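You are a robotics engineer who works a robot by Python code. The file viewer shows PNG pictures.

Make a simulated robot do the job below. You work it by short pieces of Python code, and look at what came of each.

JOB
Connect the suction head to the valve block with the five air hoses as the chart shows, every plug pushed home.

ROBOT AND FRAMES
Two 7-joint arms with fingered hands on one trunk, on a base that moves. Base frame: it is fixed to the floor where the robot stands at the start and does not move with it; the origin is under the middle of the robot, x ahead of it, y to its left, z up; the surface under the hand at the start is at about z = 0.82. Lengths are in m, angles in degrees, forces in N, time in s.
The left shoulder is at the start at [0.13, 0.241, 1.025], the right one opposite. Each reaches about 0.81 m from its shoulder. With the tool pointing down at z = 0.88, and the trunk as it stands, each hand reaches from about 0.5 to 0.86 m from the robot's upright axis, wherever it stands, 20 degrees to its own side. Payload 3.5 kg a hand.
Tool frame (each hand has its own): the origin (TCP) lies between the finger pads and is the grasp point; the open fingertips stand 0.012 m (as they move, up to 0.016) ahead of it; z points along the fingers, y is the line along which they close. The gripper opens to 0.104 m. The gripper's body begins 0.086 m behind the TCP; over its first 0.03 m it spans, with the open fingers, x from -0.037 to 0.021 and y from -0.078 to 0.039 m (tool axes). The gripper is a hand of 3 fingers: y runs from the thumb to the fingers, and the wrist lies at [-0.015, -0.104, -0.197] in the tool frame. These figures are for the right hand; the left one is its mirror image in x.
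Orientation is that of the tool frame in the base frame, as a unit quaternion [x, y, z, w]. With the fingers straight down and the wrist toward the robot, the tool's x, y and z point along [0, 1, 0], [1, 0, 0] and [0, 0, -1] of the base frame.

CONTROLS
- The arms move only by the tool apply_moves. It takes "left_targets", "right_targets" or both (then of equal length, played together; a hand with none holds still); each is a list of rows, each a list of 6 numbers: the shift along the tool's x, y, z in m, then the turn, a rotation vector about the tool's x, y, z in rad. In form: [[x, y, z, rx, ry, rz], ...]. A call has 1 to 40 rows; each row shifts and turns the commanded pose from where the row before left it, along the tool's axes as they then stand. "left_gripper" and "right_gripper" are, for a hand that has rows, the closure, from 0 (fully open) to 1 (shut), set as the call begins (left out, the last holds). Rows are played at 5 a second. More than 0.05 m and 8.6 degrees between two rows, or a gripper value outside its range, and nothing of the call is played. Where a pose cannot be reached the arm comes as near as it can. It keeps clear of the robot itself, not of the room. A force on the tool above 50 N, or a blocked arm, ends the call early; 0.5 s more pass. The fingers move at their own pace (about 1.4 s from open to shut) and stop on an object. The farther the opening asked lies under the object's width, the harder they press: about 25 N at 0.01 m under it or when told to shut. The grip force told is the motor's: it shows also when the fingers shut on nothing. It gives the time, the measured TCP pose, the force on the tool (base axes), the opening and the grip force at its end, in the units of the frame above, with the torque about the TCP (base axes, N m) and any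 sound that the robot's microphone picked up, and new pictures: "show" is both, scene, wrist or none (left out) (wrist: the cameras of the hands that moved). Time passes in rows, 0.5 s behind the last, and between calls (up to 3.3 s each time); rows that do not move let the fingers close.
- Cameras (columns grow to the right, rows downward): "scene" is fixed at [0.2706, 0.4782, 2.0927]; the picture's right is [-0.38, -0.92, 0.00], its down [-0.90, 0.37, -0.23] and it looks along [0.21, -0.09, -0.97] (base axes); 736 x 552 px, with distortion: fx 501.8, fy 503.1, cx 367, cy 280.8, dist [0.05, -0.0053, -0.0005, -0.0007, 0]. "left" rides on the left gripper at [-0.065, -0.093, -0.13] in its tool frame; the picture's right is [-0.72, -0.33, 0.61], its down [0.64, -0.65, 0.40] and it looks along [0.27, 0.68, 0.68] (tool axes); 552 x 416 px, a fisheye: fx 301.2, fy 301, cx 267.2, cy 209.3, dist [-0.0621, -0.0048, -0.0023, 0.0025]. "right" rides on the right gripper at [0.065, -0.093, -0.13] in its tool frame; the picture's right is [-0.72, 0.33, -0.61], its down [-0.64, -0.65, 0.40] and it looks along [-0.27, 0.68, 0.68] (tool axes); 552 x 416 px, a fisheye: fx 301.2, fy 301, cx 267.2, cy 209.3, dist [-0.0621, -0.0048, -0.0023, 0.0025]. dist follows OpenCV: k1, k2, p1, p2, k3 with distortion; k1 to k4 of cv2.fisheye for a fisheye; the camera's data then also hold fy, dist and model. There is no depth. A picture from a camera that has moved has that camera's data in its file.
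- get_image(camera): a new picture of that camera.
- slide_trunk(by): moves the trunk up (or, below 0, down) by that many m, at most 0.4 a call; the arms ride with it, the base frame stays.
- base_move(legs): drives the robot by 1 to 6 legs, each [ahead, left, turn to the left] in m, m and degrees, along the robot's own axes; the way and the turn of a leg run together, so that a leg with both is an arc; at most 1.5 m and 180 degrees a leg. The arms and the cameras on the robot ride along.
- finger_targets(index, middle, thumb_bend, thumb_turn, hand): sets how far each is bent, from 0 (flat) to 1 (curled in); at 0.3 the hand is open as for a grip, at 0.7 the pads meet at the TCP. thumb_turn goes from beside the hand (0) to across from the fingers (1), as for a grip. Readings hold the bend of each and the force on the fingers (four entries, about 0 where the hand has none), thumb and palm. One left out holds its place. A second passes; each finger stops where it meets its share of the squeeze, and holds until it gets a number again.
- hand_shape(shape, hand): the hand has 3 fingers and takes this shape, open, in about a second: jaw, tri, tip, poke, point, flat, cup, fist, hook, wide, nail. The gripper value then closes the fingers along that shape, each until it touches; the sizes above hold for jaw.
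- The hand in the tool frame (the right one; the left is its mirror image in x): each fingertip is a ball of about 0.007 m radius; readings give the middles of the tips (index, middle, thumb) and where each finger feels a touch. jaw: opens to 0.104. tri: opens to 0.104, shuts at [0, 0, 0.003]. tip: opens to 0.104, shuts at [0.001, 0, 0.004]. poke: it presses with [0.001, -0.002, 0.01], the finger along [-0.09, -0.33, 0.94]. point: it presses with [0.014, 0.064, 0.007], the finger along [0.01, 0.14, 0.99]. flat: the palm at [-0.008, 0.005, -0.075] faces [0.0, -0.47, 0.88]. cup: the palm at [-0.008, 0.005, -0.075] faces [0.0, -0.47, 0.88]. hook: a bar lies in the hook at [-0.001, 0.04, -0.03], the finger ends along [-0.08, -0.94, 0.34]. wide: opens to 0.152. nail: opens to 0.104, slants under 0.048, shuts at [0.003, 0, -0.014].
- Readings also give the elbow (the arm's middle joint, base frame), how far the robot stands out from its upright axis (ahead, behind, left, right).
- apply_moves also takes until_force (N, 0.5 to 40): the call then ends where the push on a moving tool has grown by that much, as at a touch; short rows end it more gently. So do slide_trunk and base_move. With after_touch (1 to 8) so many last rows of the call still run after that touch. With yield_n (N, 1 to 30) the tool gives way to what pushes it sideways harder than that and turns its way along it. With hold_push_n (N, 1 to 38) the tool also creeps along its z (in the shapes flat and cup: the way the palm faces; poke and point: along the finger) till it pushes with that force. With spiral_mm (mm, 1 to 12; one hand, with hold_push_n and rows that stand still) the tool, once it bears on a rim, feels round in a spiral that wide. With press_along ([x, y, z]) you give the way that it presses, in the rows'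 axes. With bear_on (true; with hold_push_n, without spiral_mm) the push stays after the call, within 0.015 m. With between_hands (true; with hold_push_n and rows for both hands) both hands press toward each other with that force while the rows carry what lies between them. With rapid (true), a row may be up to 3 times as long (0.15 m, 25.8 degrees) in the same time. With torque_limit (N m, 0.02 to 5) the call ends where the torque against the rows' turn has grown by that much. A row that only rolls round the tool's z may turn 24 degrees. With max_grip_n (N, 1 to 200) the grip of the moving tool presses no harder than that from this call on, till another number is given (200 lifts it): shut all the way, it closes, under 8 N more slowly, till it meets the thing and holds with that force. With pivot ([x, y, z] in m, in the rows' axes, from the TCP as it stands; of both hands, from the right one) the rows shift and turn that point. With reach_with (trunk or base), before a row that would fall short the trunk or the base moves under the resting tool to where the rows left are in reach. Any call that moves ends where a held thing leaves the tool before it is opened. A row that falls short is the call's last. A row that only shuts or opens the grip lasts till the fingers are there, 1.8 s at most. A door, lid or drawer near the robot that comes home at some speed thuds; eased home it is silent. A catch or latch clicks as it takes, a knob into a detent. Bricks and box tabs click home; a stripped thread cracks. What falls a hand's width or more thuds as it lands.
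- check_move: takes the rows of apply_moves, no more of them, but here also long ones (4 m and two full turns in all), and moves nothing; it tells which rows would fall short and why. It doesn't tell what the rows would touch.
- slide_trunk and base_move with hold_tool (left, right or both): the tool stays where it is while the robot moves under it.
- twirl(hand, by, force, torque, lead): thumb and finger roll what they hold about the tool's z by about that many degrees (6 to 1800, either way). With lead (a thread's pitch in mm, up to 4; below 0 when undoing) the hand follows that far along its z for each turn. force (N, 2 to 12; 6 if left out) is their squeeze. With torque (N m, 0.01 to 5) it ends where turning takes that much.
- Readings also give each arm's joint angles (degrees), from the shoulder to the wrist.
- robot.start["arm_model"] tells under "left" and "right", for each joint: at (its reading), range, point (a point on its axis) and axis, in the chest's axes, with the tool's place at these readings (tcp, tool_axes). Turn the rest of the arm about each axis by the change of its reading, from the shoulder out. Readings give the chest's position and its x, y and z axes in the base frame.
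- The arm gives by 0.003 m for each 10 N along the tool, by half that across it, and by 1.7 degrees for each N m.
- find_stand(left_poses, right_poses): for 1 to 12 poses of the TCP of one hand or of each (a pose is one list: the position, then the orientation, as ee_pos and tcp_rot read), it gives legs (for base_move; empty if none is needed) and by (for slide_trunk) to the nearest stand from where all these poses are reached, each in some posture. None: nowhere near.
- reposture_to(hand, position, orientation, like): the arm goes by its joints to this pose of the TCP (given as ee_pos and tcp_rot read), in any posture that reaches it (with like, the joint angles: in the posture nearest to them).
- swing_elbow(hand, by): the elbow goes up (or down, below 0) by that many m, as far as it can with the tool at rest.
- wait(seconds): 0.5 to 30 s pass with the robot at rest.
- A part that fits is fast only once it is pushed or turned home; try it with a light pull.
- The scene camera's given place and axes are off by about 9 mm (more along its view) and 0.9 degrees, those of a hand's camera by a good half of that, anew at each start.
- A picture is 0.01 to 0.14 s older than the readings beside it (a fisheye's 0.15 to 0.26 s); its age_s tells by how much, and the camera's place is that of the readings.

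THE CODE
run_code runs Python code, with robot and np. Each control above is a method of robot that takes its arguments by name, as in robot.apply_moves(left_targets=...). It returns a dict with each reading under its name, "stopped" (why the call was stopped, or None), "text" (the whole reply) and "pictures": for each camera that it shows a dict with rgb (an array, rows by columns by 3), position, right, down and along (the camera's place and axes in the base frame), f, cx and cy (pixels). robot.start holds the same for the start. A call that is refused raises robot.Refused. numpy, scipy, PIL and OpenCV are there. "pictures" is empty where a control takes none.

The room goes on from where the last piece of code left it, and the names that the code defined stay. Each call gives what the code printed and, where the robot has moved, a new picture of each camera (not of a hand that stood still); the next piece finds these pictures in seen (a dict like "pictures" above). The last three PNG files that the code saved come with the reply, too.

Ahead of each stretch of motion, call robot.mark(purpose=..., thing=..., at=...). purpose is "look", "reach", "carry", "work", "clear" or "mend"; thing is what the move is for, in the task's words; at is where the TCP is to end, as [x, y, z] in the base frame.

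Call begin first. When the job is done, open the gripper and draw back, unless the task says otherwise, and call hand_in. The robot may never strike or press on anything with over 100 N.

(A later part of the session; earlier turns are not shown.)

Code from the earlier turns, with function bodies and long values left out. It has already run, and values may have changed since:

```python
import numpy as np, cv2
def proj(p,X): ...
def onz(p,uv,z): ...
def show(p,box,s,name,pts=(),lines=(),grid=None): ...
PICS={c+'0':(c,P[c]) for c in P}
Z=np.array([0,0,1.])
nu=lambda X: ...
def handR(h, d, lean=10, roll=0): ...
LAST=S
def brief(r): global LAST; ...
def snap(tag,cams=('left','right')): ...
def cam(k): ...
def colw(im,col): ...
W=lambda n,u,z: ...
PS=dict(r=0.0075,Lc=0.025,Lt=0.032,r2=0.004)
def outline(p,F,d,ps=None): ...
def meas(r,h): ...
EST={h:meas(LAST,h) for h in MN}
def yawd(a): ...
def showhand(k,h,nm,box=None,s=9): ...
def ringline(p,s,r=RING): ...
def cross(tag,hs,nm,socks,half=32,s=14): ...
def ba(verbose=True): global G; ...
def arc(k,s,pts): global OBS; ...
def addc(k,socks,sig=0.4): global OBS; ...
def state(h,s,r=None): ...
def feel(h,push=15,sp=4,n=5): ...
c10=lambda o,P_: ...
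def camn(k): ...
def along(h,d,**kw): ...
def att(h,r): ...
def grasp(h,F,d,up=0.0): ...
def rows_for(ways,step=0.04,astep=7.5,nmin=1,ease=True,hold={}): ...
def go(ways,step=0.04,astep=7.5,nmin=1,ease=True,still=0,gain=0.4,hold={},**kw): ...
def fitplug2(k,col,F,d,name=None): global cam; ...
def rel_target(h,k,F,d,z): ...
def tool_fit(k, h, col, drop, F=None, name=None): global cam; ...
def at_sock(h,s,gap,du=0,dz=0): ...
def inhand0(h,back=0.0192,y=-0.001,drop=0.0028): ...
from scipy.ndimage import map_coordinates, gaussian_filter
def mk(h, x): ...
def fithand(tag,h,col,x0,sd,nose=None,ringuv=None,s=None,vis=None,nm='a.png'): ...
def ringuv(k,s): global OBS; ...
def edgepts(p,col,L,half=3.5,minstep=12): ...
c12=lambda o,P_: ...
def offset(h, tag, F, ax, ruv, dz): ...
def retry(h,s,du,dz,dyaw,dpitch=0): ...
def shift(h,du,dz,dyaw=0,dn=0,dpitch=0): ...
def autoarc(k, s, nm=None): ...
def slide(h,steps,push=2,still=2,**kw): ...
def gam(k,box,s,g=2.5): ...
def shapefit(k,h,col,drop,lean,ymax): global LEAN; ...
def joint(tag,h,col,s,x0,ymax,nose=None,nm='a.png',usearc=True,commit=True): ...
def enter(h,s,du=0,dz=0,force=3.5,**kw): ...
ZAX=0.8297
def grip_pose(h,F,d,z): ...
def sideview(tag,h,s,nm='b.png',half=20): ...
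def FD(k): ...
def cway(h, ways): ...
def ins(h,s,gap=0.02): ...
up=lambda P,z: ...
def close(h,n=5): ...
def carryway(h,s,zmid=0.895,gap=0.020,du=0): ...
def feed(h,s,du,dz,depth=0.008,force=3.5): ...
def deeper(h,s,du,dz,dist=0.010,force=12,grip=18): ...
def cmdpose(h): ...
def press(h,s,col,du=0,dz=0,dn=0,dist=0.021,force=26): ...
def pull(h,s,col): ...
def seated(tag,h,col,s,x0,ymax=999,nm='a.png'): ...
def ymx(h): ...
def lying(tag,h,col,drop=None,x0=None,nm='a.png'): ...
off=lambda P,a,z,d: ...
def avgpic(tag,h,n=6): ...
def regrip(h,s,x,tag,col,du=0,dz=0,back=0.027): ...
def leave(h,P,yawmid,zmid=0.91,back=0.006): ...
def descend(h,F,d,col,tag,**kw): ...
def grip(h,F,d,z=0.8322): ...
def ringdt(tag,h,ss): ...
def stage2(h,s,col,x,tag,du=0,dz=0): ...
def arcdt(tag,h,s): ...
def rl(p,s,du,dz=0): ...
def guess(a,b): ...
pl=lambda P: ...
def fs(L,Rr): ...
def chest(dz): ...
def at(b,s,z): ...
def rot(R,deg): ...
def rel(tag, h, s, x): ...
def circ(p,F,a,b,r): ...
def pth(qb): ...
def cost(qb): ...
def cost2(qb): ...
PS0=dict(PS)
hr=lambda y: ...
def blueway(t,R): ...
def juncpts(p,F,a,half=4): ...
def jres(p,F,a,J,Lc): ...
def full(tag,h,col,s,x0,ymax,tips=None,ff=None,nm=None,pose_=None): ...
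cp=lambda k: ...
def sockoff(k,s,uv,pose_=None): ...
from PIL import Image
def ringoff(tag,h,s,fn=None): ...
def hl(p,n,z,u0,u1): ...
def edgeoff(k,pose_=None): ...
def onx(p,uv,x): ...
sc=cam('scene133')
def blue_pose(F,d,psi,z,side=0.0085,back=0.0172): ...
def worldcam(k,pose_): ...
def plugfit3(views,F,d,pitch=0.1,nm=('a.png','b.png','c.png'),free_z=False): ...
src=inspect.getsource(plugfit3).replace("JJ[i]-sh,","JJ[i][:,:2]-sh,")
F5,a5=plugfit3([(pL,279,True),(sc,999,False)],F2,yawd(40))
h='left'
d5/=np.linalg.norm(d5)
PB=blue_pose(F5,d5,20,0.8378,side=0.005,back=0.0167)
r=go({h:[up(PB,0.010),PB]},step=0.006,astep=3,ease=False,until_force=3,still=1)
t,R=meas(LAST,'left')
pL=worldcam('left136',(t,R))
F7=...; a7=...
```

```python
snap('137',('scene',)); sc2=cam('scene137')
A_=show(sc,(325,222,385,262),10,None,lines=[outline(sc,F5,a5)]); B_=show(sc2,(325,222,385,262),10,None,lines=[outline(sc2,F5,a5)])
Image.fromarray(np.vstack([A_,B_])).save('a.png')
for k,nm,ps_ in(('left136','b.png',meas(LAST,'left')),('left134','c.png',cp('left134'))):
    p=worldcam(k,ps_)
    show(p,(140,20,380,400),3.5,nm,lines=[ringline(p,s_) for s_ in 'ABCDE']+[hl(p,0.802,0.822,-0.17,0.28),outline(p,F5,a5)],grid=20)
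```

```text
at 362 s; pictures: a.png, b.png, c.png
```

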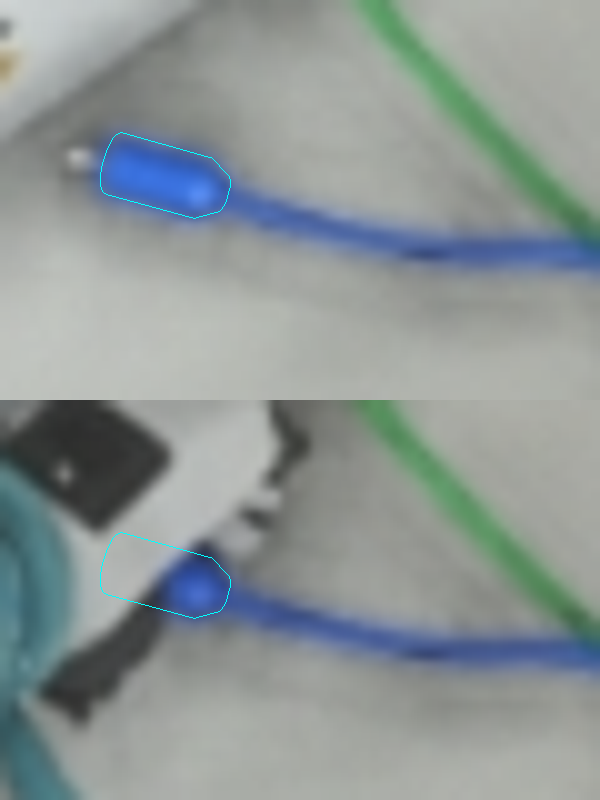

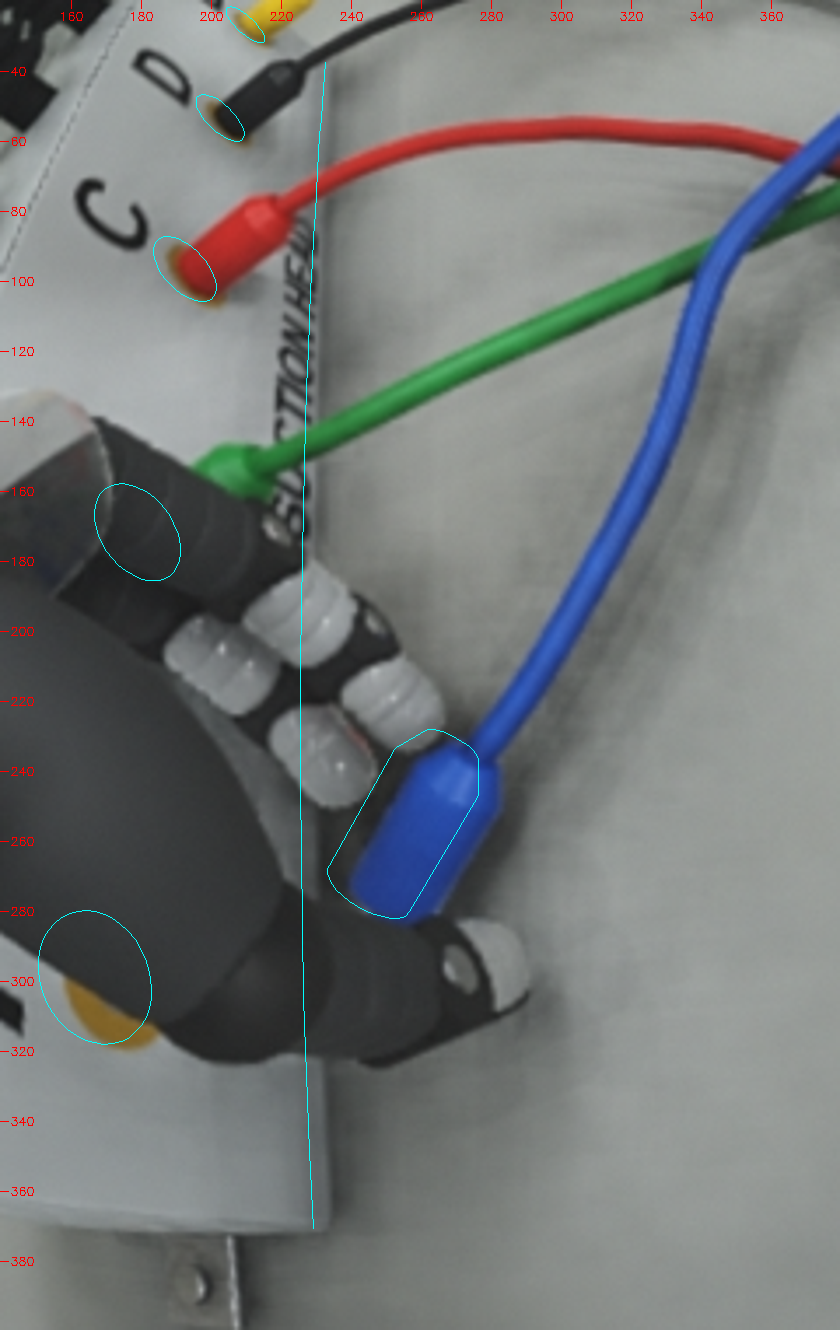

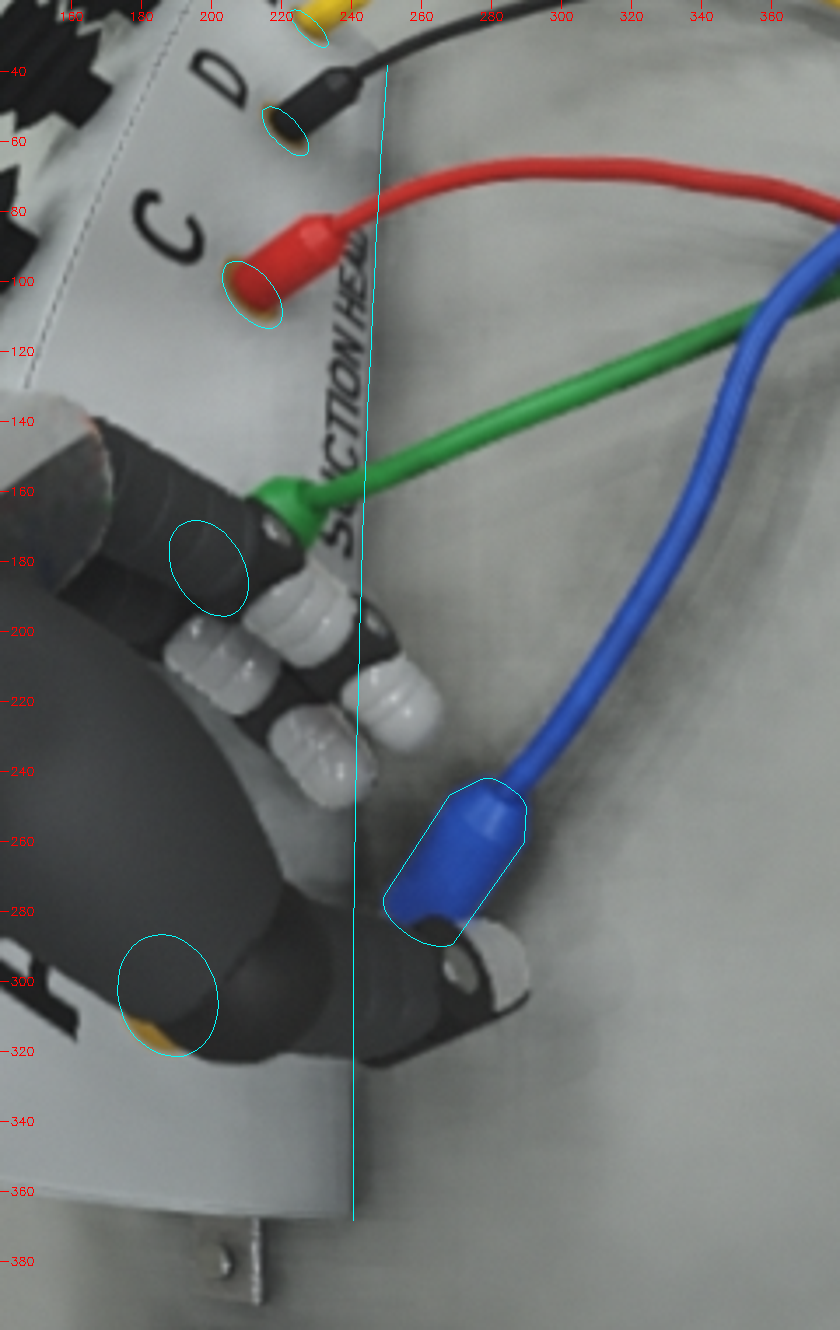

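```python
r=brief(robot.wait(seconds=0.5))
snap('138',('left',)); print(PICS['left136'][1].get('age_s'),PICS['left138'][1].get('age_s'))
t,R=meas(LAST,'left'); print(nu(t),nu(EST['left'][0]),nu(cp('left138')[0]))
pL=worldcam('left138',(t,R))
show(pL,(140,20,380,400),3.5,'b.png',lines=[ringline(pL,s_) for s_ in 'ABCDE']+[hl(pL,0.802,0.822,-0.17,0.28),outline(pL,F5,a5)],grid=20)
PS.update(r=0.008,r2=0.0049)
F7,a7=plugfit4([(pL,280,True)],W(0.7745,0.2214,ZAX),yawd(34),pitch=0.18)
print('in tool: front',(R.T@(F7-t)*1e3).round(1),'grip pt',(R.T@(F7-0.0164*a7-t)*1e3).round(1),'index pt',(R.T@(F7-0.023*a7-t)*1e3).round(1))
PS.update(PS0)
```

```text
t 362.2 stopped: None | base [0.0691, 0.2675, 13.0] trunk [-0.136, 0.618]
  left nuz [0.7603 0.216  0.8365] F [ 0.8 -0.7  0.2] w 0.0385 g 0.0 q [91, 11, -62, 71, 75, -71, -18] elb [0.55 0.52 0.97]
  right nuz [ 0.6411 -0.0902  0.9802] F [-0.1 -0.1  0.2] w 0.0378 g 0.0 q [90, 60, -37, 90, 111, -104, -47] elb [ 0.42 -0.25  1.01]
  > stops so far: 1, the hardest at 54 N
0.253 0.232
[0.7599 0.2162 0.8375] [0.7605 0.2152 0.8377] [0.7594 0.2165 0.8384]
front [0.7741 0.221  0.8302] yaw 32.4 pitch 11.9 shifts [-0.03 -0.01] cost 6.8 [114]
in tool: front [14.8  0.5  7.8] grip pt [-0.8  3.8  3.9] index pt [-7.   5.2  2.3]
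at 362 s; pictures: scene, b.png, a.png
```

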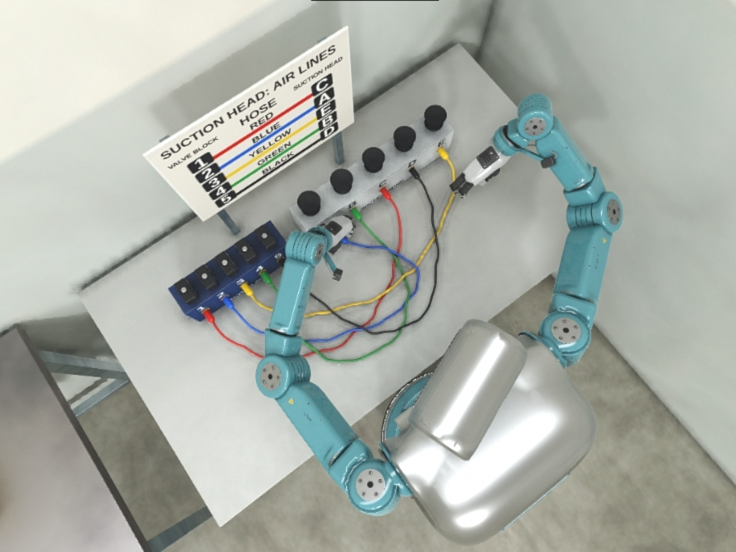

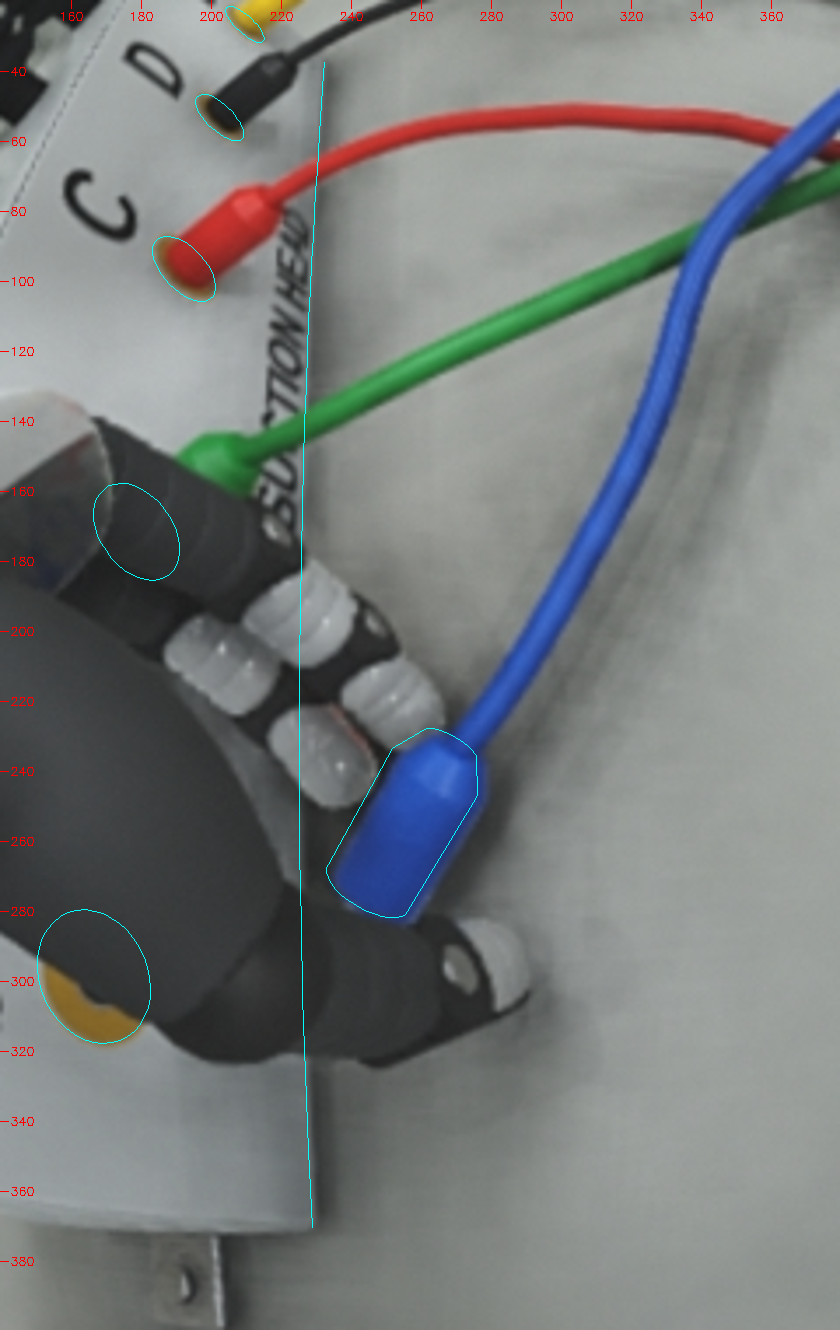

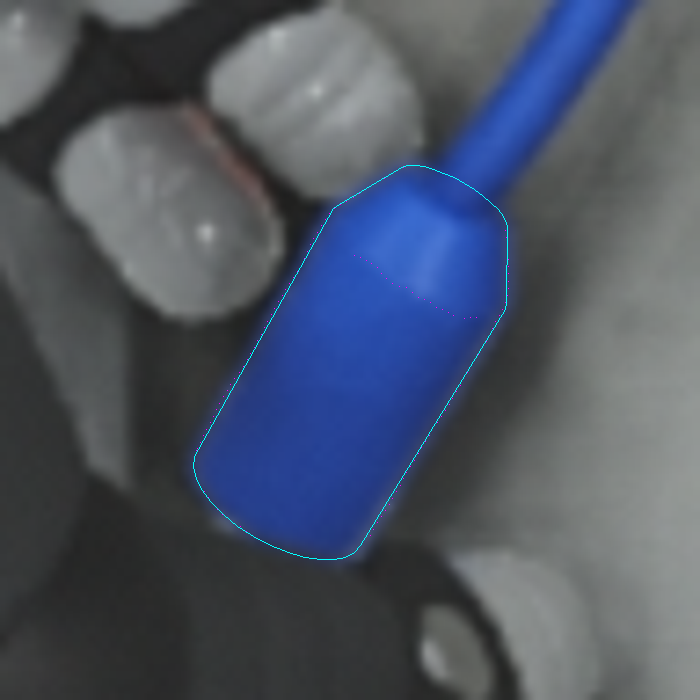

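```python
h='left'
t,R=EST[h]; T=(t+0.001*Z-0.0008*yawd(20),R)
robot.mark(purpose='reach',thing='free plug of the blue hose',at=T[0].tolist())
r=go({h:[T]},ease=False,still=5,left_gripper=1,max_grip_n=5)
print(r[h+'_fingertips'],r[h+'_finger forces'])
snap('139',(h,))
xb=full('139',h,'blu','A',[0.0165,-0.001,0.007,0,0.15],263,nm='a.png')
```

```text
t 363.9 stopped: None | base [0.0691, 0.2675, 13.0] trunk [-0.136, 0.618]
  left nuz [0.7589 0.2152 0.8388] F [-0.  -0.5 -0.4] w 0.0144 g 1.8 q [91, 11, -62, 71, 75, -72, -18] elb [0.55 0.52 0.97]
  right nuz [ 0.6411 -0.0902  0.9802] F [-0.4  0.2  0.2] w 0.0378 g 0.1 q [90, 60, -37, 90, 111, -104, -47] elb [ 0.42 -0.25  1.01]
  > left joints allow a turn about the tool's z of: [40.0, -130.0]
  > stops so far: 1, the hardest at 54 N
  err left [-0.   0.3  0.3] [-0.02  0.1   0.17] ff [0.0, 0.5, 0.1, 0.1, 0.2, 0.0]
[[-0.006, 0.0141, 0.0037], [0.0102, 0.0075, 0.0041], [-0.0001, -0.0197, 0.0036]] [0.0, 0.5, 0.1, 0.1, 0.2, 0.0]
left139 back 16.9 y -3.8 drop 7.6 yaw -19.1 pitch 10.4 | fingers y -3.6 yaw -22.0 n 47 22 res 0.16
   nose-hole [-19.5  -0.7 -44. ] world yaw 35.7, nose up -9.9
at 364 s; pictures: scene, left, a.png
```

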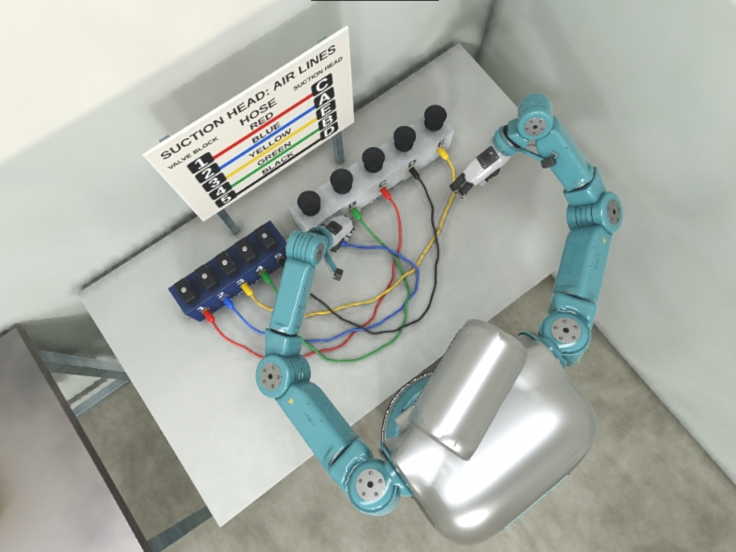

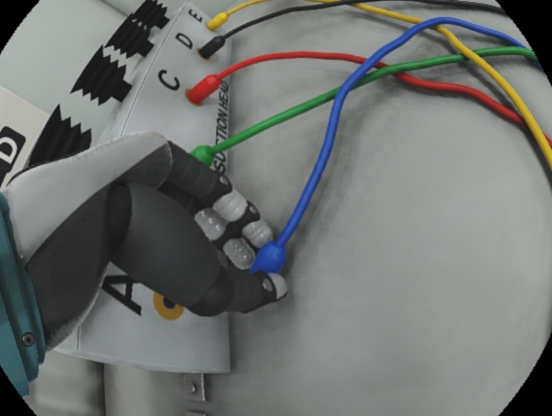

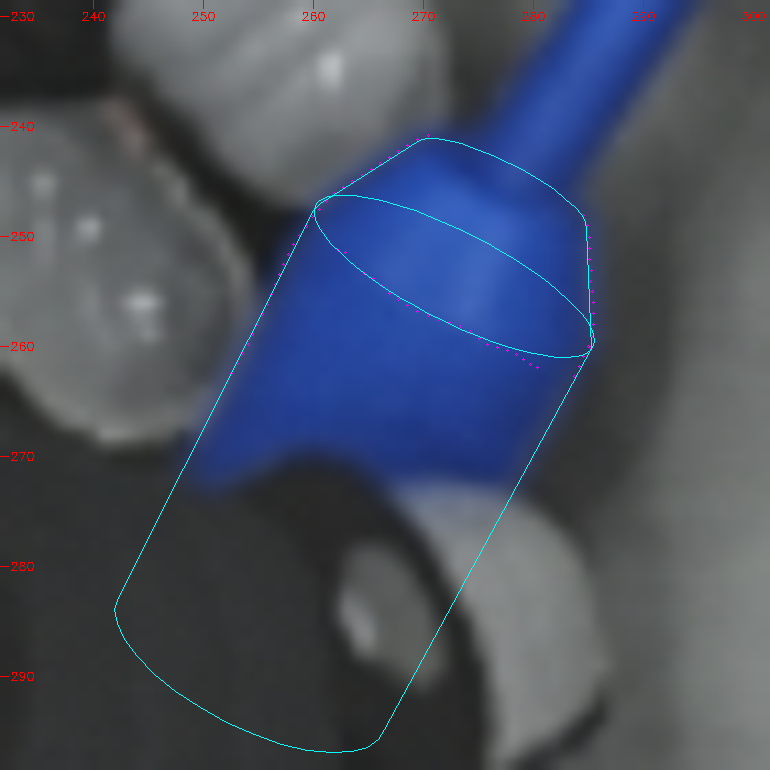

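```python
r=brief(robot.wait(seconds=0.5))
print(r['left_fingertips'],r['left_finger forces'])
print([l for l in r['text'].split('\n') if l.startswith('left_')])
snap('140',('left',))
xb=full('140','left','blu','A',xb,263,nm='a.png')
```

```text
t 364.4 stopped: None | base [0.0691, 0.2675, 13.0] trunk [-0.136, 0.618]
  left nuz [0.759  0.2153 0.8389] F [0.2 0.1 0.6] w 0.0121 g 3.6 q [91, 11, -62, 71, 75, -72, -18] elb [0.54 0.51 0.97]
  right nuz [ 0.6411 -0.0902  0.9802] F [-0.1 -0.6  1.8] w 0.0378 g 0.0 q [90, 60, -37, 90, 111, -104, -47] elb [ 0.42 -0.25  1.01]
  > stops so far: 1, the hardest at 54 N
[[-0.0068, 0.013, 0.0048], [0.0102, 0.0075, 0.0041], [0.0, -0.018, 0.0033]] [1.8, 1.2, 0.0, 0.0, 2.9, 0.0]
['left_ee_pos: [0.6912, 0.3803, 0.8389]', 'left_tcp_rot: [0.958, 0.286, 0.016, -0.004]', 'left_wrist_force: [0.2, 0.2, 0.6]', 'left_mean force: [-0.37, 0.05, 0.16]', 'left_moment: [0.01, -0.06, -0.02]', 'left_width: 0.0121', 'left_grasp_force: 3.6', 'left_shape: jaw', 'left_bend: [0.66, 0.7, 0.63, 1.0]', 'left_finger forces: [1.8, 1.2, 0.0, 0.0, 2.9, 0.0]', 'left_fingertips: [[-0.0068, 0.013, 0.0048], [0.0102, 0.0075, 0.0041], [0.0, -0.018, 0.0033]]', 'left_touch: [[-0.0049, 0.0068, 0.0045], [0.0092, 0.0008, 0.006], [0.0016, -0.012, 0.005]]', 'left_joint angles: [90.8, 10.6, -61.5, 70.8, 74.9, -71.6, -18.0]', 'left_elbow: [0.4158, 0.6223, 0.9653]']
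left140 back 17.1 y -3.1 drop 8.6 yaw -19.2 pitch 11.3 | fingers y -3.1 yaw -18.8 n 47 17 res 0.13
   nose-hole [-19.3  -1.1 -45.5] world yaw 35.7, nose up -10.8
at 364 s; pictures: scene, a.png
```

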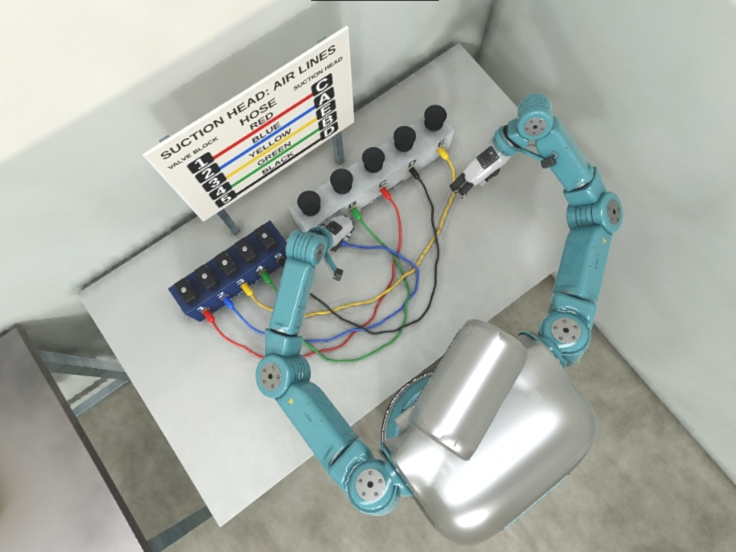

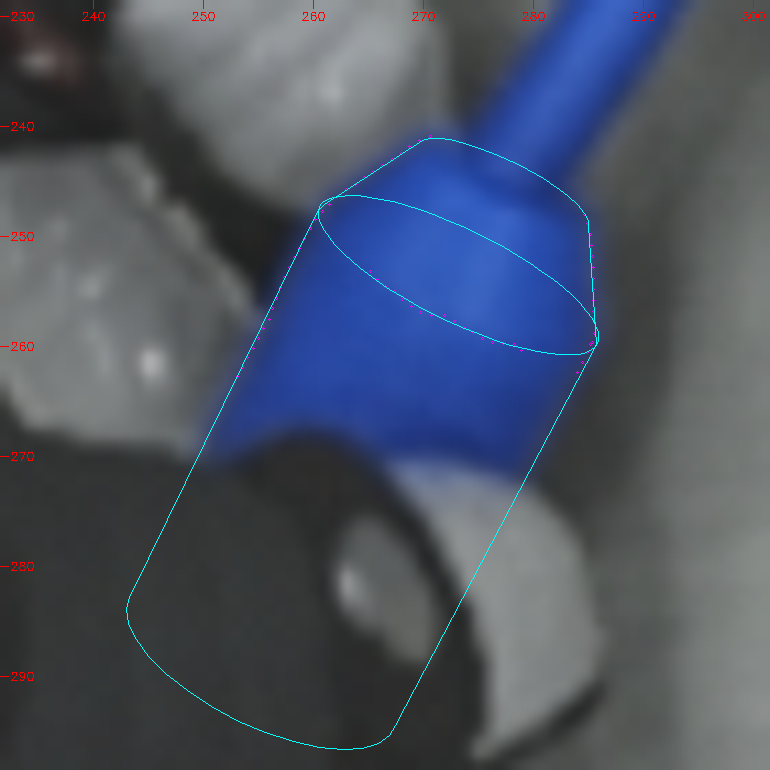

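```python
h='left'
t,R=meas(LAST,h); F,a=mk(h,xb); Gp=t+R@(F-0.0166*a); print(nu(Gp))
EST[h]=(t,R)
e=yawd(39+90)
T1=Gp+0.0075*e; T1[2]=t[2]; T2=Gp+0.012*e; T2[2]=t[2]+0.0003
way=[(T1,handR(h,yawd(30),2)),(T2,handR(h,yawd(41),2))]
rw=rows_for({h:way},step=0.004,astep=5,ease=False,hold={h:1}); c=robot.check_move(**rw); print(c['text'])
if 'every row is in reach' in c['text']:
    robot.mark(purpose='mend',thing='line the fingers up with the blue plug',at=T2.tolist())
    r=go({h:way},step=0.004,astep=5,ease=False,hold={h:1},still=3,until_force=4,left_gripper=0.76,max_grip_n=10)
    print(r[h+'_fingertips'],r[h+'_finger forces'],r[h+'_touch'])
    snap('141',(h,))
    t,R=meas(LAST,h); pL=worldcam('left141',(t,R))
    PS.update(r=0.0081,r2=0.005)
    F8=t+R@np.array([0.016,0.002,0.008]); F8[2]=ZAX
    F7,a7=plugfit4([(pL,268,True)],F8,yawd(43),pitch=0.2)
    print('in tool: front',(R.T@(F7-t)*1e3).round(1),'grip pt',(R.T@(F7-0.0164*a7-t)*1e3).round(1),'index pt',(R.T@(F7-0.023*a7-t)*1e3).round(1))
    PS.update(PS0)
```

```text
[0.759  0.2185 0.8303]
every row is in reach
left fingertips at the last pose, as now bent (base frame): [[0.688, 0.379, 0.834], [0.693, 0.396, 0.835], [0.666, 0.402, 0.836]]
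t 367.2 stopped: None | base [0.0691, 0.2675, 13.0] trunk [-0.136, 0.618]
  left nuz [0.7511 0.2284 0.8394] F [-0.1  0.5  0.3] w 0.0248 g 0.0 q [89, 15, -64, 85, 60, -73, 12] elb [0.54 0.53 0.96]
  right nuz [ 0.6411 -0.0902  0.9802] F [-0.2 -0.3  0.8] w 0.0378 g 0.1 q [90, 60, -37, 90, 111, -104, -47] elb [ 0.42 -0.25  1.01]
  > left joints allow a turn about the tool's z of: [60.0, -120.0]
  > stops so far: 1, the hardest at 54 N
  err left [-0.6  0.4 -0.5] [ 0.3  -0.18 -0.22] ff [0.1, 0.0, 0.0, 0.0, 0.0, 0.0]
Traceback (most recent call last):
  File "code220", line 11, in <module>
    print(r[h+'_fingertips'],r[h+'_finger forces'],r[h+'_touch'])
                                                   ~^^^^^^^^^^^^
KeyError: 'left_touch'
at 367 s; pictures: scene, left
```

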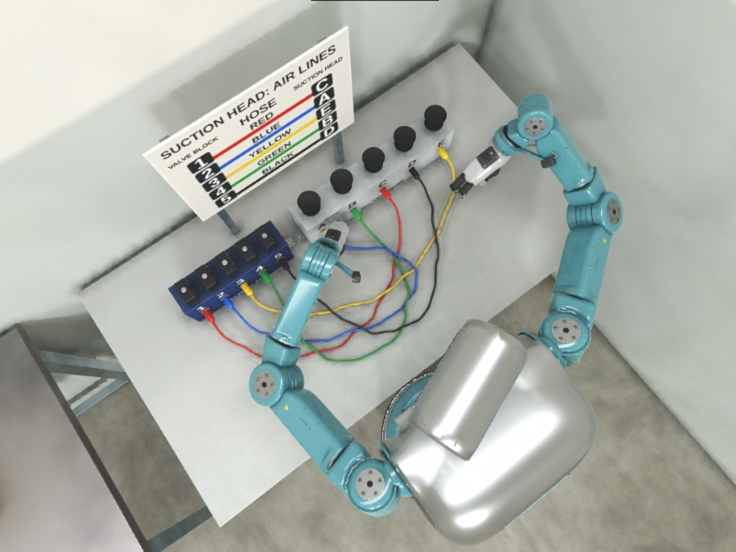

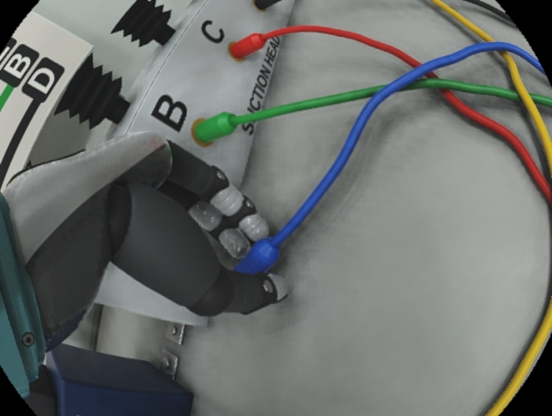

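```python
h='left'; r=LAST
print(r[h+'_fingertips'],r[h+'_finger forces'])
snap('141',(h,))
t,R=meas(LAST,h); pL=worldcam('left141',(t,R))
for rr in(0.00825,0.008):
    PS.update(r=rr,r2=rr-0.0031)
    F8=t+R@np.array([0.016,0.002,0.008]); F8[2]=ZAX
    F7,a7=plugfit4([(pL,268,True)],F8,yawd(41),pitch=0.2)
    print('in tool: front',(R.T@(F7-t)*1e3).round(1),'grip pt',(R.T@(F7-0.0164*a7-t)*1e3).round(1),'index pt',(R.T@(F7-0.023*a7-t)*1e3).round(1))
PS.update(PS0)
```

```text
[[-0.0061, 0.0196, 0.0038], [0.0119, 0.0196, 0.0044], [0.0002, -0.0213, 0.0036]] [0.1, 0.0, 0.0, 0.0, 0.0, 0.0]
front [0.7683 0.2408 0.8297] yaw 54.8 pitch -4.1 shifts [-0. -0.] cost 3.1 [73]
in tool: front [21.   1.9 10. ] grip pt [ 5.1  5.9 10.5] index pt [-1.3  7.5 10.7]
front [0.7669 0.2385 0.8297] yaw 41.5 pitch 9.9 shifts [0. 0.] cost 2.0 [71]
in tool: front [18.5  2.7 10. ] grip pt [2.4 2.9 6.5] index pt [-4.   3.   5.1]
at 367 s; pictures: a.png
```

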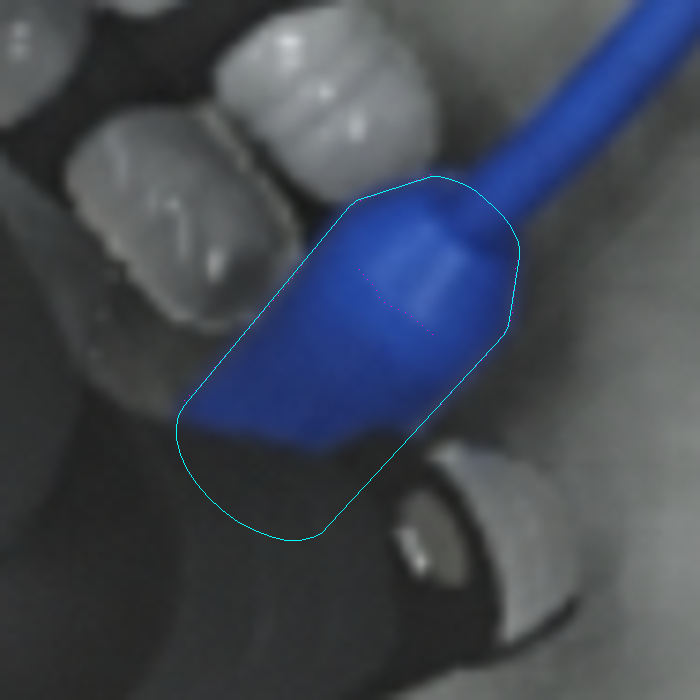

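```python
snap('142',('scene','right'))
sc3=cam('scene142'); pR=worldcam('right142',meas(LAST,'right'))
def ridge(p,pts,half=6):
    w=gaussian_filter(colw(p['rgb'].astype(float),'blu'),0.6); pts=np.array(pts,float)
    d=np.r_[0,np.cumsum(np.linalg.norm(np.diff(pts,axis=0),axis=1))]; s=np.arange(0,d[-1],1.5); Q=np.c_[np.interp(s,d,pts[:,0]),np.interp(s,d,pts[:,1])]
    T=np.gradient(Q,axis=0); out=[]; ts=np.arange(-half,half+.01,0.2)
    for q,t_ in zip(Q,T):
        n=np.array([t_[1],-t_[0]]); n/=np.linalg.norm(n); v=map_coordinates(w,[q[1]+ts*n[1],q[0]+ts*n[0]],order=3); v=np.clip(v-0.5*(v.max()+v.min()),0,None)>0
        out.append(q+n*ts[v].mean())
    return np.array(out)
HL=ridge(pL,[(278,240),(300,218),(323,190),(340,160),(355,125),(375,100)],9)
HS=ridge(sc3,[(349,246.5),(360,247.5),(372,247.5),(384,248),(398,254)],3.5)
show(sc3,(325,225,405,270),12,'a.png',[(*u,0.1) for u in HS],grid=10)
show(pR,(220,120,330,190),9,'b.png',grid=10)
show(pL,(230,80,400,290),4,'c.png',[(*u,0.1) for u in HL],grid=10)
def dist2poly(uv,L):
    a=L[:-1];b=L[1:];d=b-a;s=np.clip(((uv-a)*d).sum(1)/(d*d).sum(1),0,1);e=uv-(a+d*s[:,None]);i=np.argmin(np.linalg.norm(e,axis=1)); return (d[i,0]*e[i,1]-d[i,1]*e[i,0])/np.linalg.norm(d[i]),i
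from scipy.optimize import brentq
for uv in HL[::5]:
    try:
        z=brentq(lambda z:dist2poly(proj(sc3,onz(pL,uv,z)),HS)[0],0.815,0.87); X=onz(pL,uv,z); print(uv.round(),nu(X).round(4),dist2poly(proj(sc3,X),HS)[1])
    except Exception as e: print(uv,e)
```

```text
[277. 239.] [0.7411 0.2155 0.835 ] 0
[283. 234.] [0.7385 0.2121 0.834 ] 0
[288. 229.] [0.7357 0.2088 0.8337] 0
[293. 223.] [0.7328 0.2056 0.8336] 0
[298. 217.] [0.7293 0.2026 0.8345] 1
[302. 212.] [0.7264 0.1996 0.835 ] 2
[307. 206.] [0.7235 0.1964 0.8354] 3
[312. 200.] [0.7209 0.1931 0.8354] 4
[316. 194.] [0.7178 0.1902 0.8363] 5
[321. 188.] [0.715  0.1873 0.8368] 7
[325. 183.] [0.7124 0.1842 0.8372] 8
[330. 176.] [0.7098 0.1809 0.8374] 9
[334. 170.] [0.7069 0.1779 0.8383] 10
[338. 164.] [0.7042 0.1748 0.8391] 11
[342. 158.] [0.7019 0.1711 0.8392] 12
[346. 151.] [0.6994 0.1681 0.8405] 13
[349. 144.] [0.6971 0.1645 0.8411] 14
[353. 137.] [0.6947 0.1614 0.8424] 15
[356. 131.] [0.6924 0.1579 0.8433] 16
[359. 125.] [0.6904 0.1546 0.8438] 17
[362. 118.] [0.6879 0.1509 0.8445] 18
[366. 112.] [0.6851 0.1476 0.8453] 19
[371. 105.] [0.6822 0.1443 0.846 ] 20
at 367 s; pictures: a.png, b.png, c.png
```

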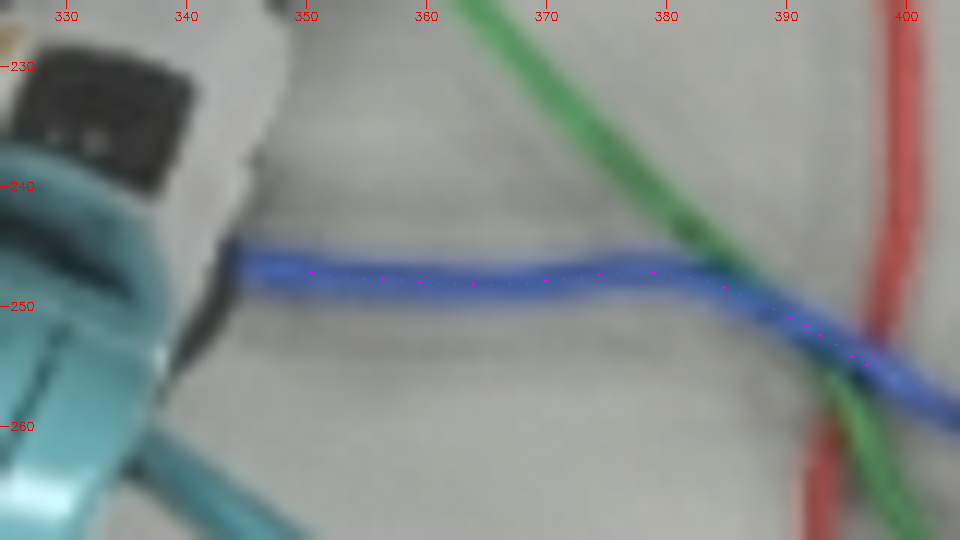

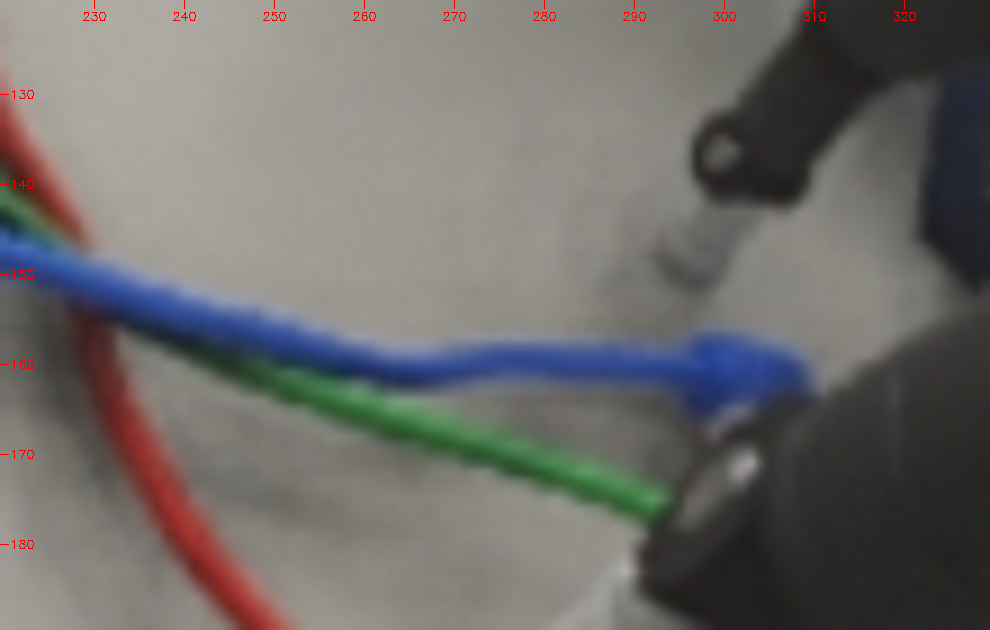

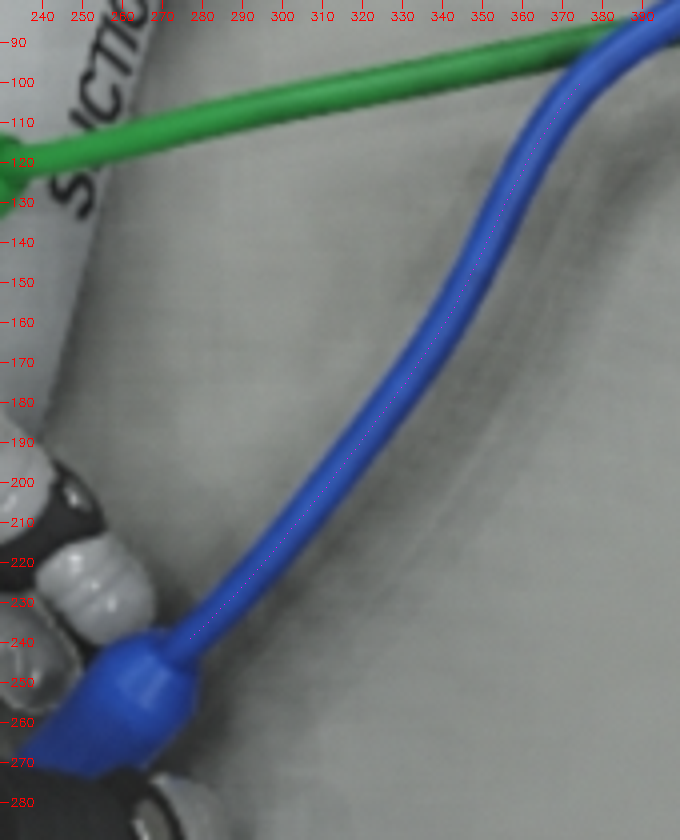

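```python
h='left'
t,R=meas(LAST,h); EST[h]=(t,R); print(nu(t))
T=t+0.0029*yawd(42)+0.002*yawd(42-90)-0.003*Z; R2=handR(h,yawd(43.5),2)
robot.mark(purpose='reach',thing='free plug of the blue hose',at=T.tolist())
r=go({h:[(T,R2)]},step=0.003,ease=False,until_force=3)
r=brief(robot.apply_moves(left_targets=[[0.]*6]*6,left_gripper=1,max_grip_n=6))
print(r[h+'_fingertips'],r[h+'_finger forces'],r.get(h+'_touch'))
snap('143',(h,))
xb=full('143',h,'blu','A',[0.0167,-0.001,0.0065,0,0.1],263,nm='a.png')
```

```text
[0.7508 0.2282 0.8389]
t 368.5 stopped: stopped in row 2 (left hand): the force on the tool changed by as much as was asked; the commanded pose now lies on the row's line, as far along as the tool got | base [0.0691, 0.2675, 13.0] trunk [-0.136, 0.618]
  left nuz [0.7547 0.228  0.8368] F [-0.1 -1.1 -0.7] w 0.0247 g 0.0 q [89, 15, -64, 85, 58, -73, 15] elb [0.54 0.54 0.95]
  right nuz [ 0.6411 -0.0902  0.9802] F [-0.  -0.2 -0.7] w 0.0378 g 0.1 q [90, 60, -37, 90, 111, -104, -47] elb [ 0.42 -0.25  1.01]
  > left joints allow a turn about the tool's z of: [70.0, -120.0]
  > stops so far: 1, the hardest at 54 N
  > stopped in row 2 (left hand): the force on the tool changed by as much as was asked; the commanded pose now lies on the row's line, as far along as the tool got
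  est left [0.7544 0.2279 0.8367]
t 370.2 stopped: None | base [0.0691, 0.2675, 13.0] trunk [-0.136, 0.618]
  left nuz [0.7548 0.228  0.8369] F [ 0.7 -0.9  0.3] w 0.0117 g 5.9 q [89, 15, -64, 85, 58, -73, 14] elb [0.54 0.54 0.95]
  right nuz [ 0.6411 -0.0902  0.9802] F [ 0.3 -0.9 -0.1] w 0.0378 g 0.1 q [90, 60, -37, 90, 111, -104, -47] elb [ 0.42 -0.25  1.01]
  > left joints allow a turn about the tool's z of: [70.0, -120.0]
  > stops so far: 1, the hardest at 54 N
[[-0.006, 0.0136, 0.0038], [0.0108, 0.013, 0.0048], [0.0002, -0.0128, 0.0032]] [3.2, 2.4, 0.0, 0.1, 5.6, 0.0] [[-0.0068, 0.0086, 0.0046], [0.0107, 0.0079, 0.0052], [-0.0001, -0.0078, 0.0042]]
left143 back 17.3 y 0.6 drop 6.2 yaw -2.7 pitch 8.1 | fingers y 0.7 yaw -2.4 n 54 18 res 0.16
   nose-hole [-25.3  11.4 -43.8] world yaw 40.8, nose up -8.2
at 370 s; pictures: scene, left, a.png
```

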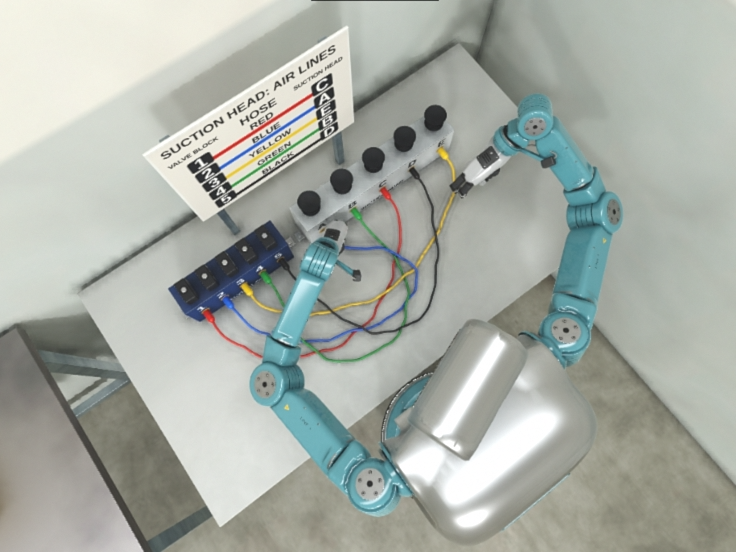

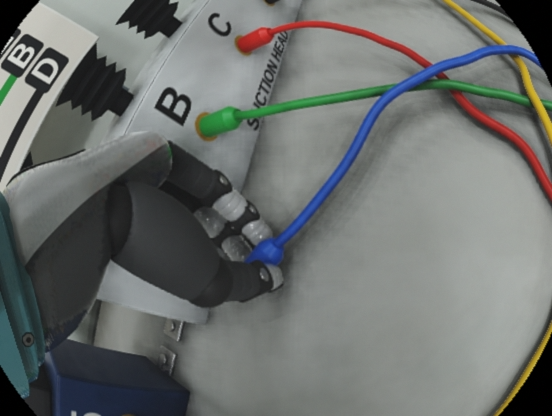

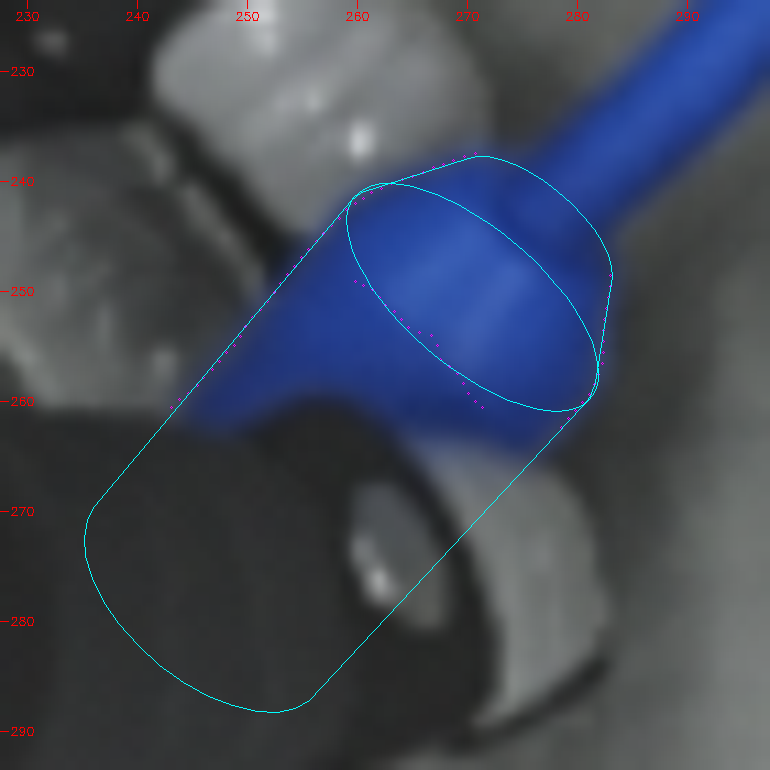

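```python
h='left'
t,R=EST[h]; T=t.copy(); T[2]=0.8315
robot.mark(purpose='reach',thing='settle the blue plug flat in the pinch',at=T.tolist())
r=go({h:[(T,R)]},step=0.002,ease=False,until_force=9,still=2)
print(r[h+'_fingertips'],r[h+'_finger forces'],r.get(h+'_touch'))
snap('144',(h,))
xb=full('144',h,'blu','A',[0.017,0.0005,0.004,-0.04,0.03],263,nm='a.png')
```

```text
t 371.4 stopped: None | base [0.0691, 0.2675, 13.0] trunk [-0.136, 0.618]
  left nuz [0.7549 0.2277 0.8338] F [-0.  -0.6  3.5] w 0.0118 g 5.9 q [89, 15, -64, 85, 58, -73, 14] elb [0.54 0.53 0.95]
  right nuz [ 0.6408 -0.0902  0.9802] F [ 0.2  1.4 -0.1] w 0.0378 g 0.1 q [90, 60, -37, 90, 111, -104, -47] elb [ 0.42 -0.25  1.01]
  > left joints allow a turn about the tool's z of: [70.0, -120.0]
  > stops so far: 1, the hardest at 54 N
  err left [-0.2 -0.9  2.4] [-0.06 -0.12 -0.54] ff [2.9, 3.6, 0.0, 0.0, 6.5, 0.1]
[[-0.006, 0.0136, 0.0038], [0.0108, 0.013, 0.0048], [0.0001, -0.0139, 0.0037]] [2.9, 3.6, 0.0, 0.0, 6.5, 0.1] [[-0.0063, 0.0093, 0.005], [0.0107, 0.0085, 0.0051], [0.0006, -0.0078, 0.0034]]
left144 back 16.8 y 0.1 drop 5.3 yaw 0.5 pitch 6.3 | fingers y 0.1 yaw -1.7 n 56 18 res 0.19
   nose-hole [-24.7   9.8 -46.1] world yaw 38.5, nose up -6.4
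at 371 s; pictures: scene, a.png
```

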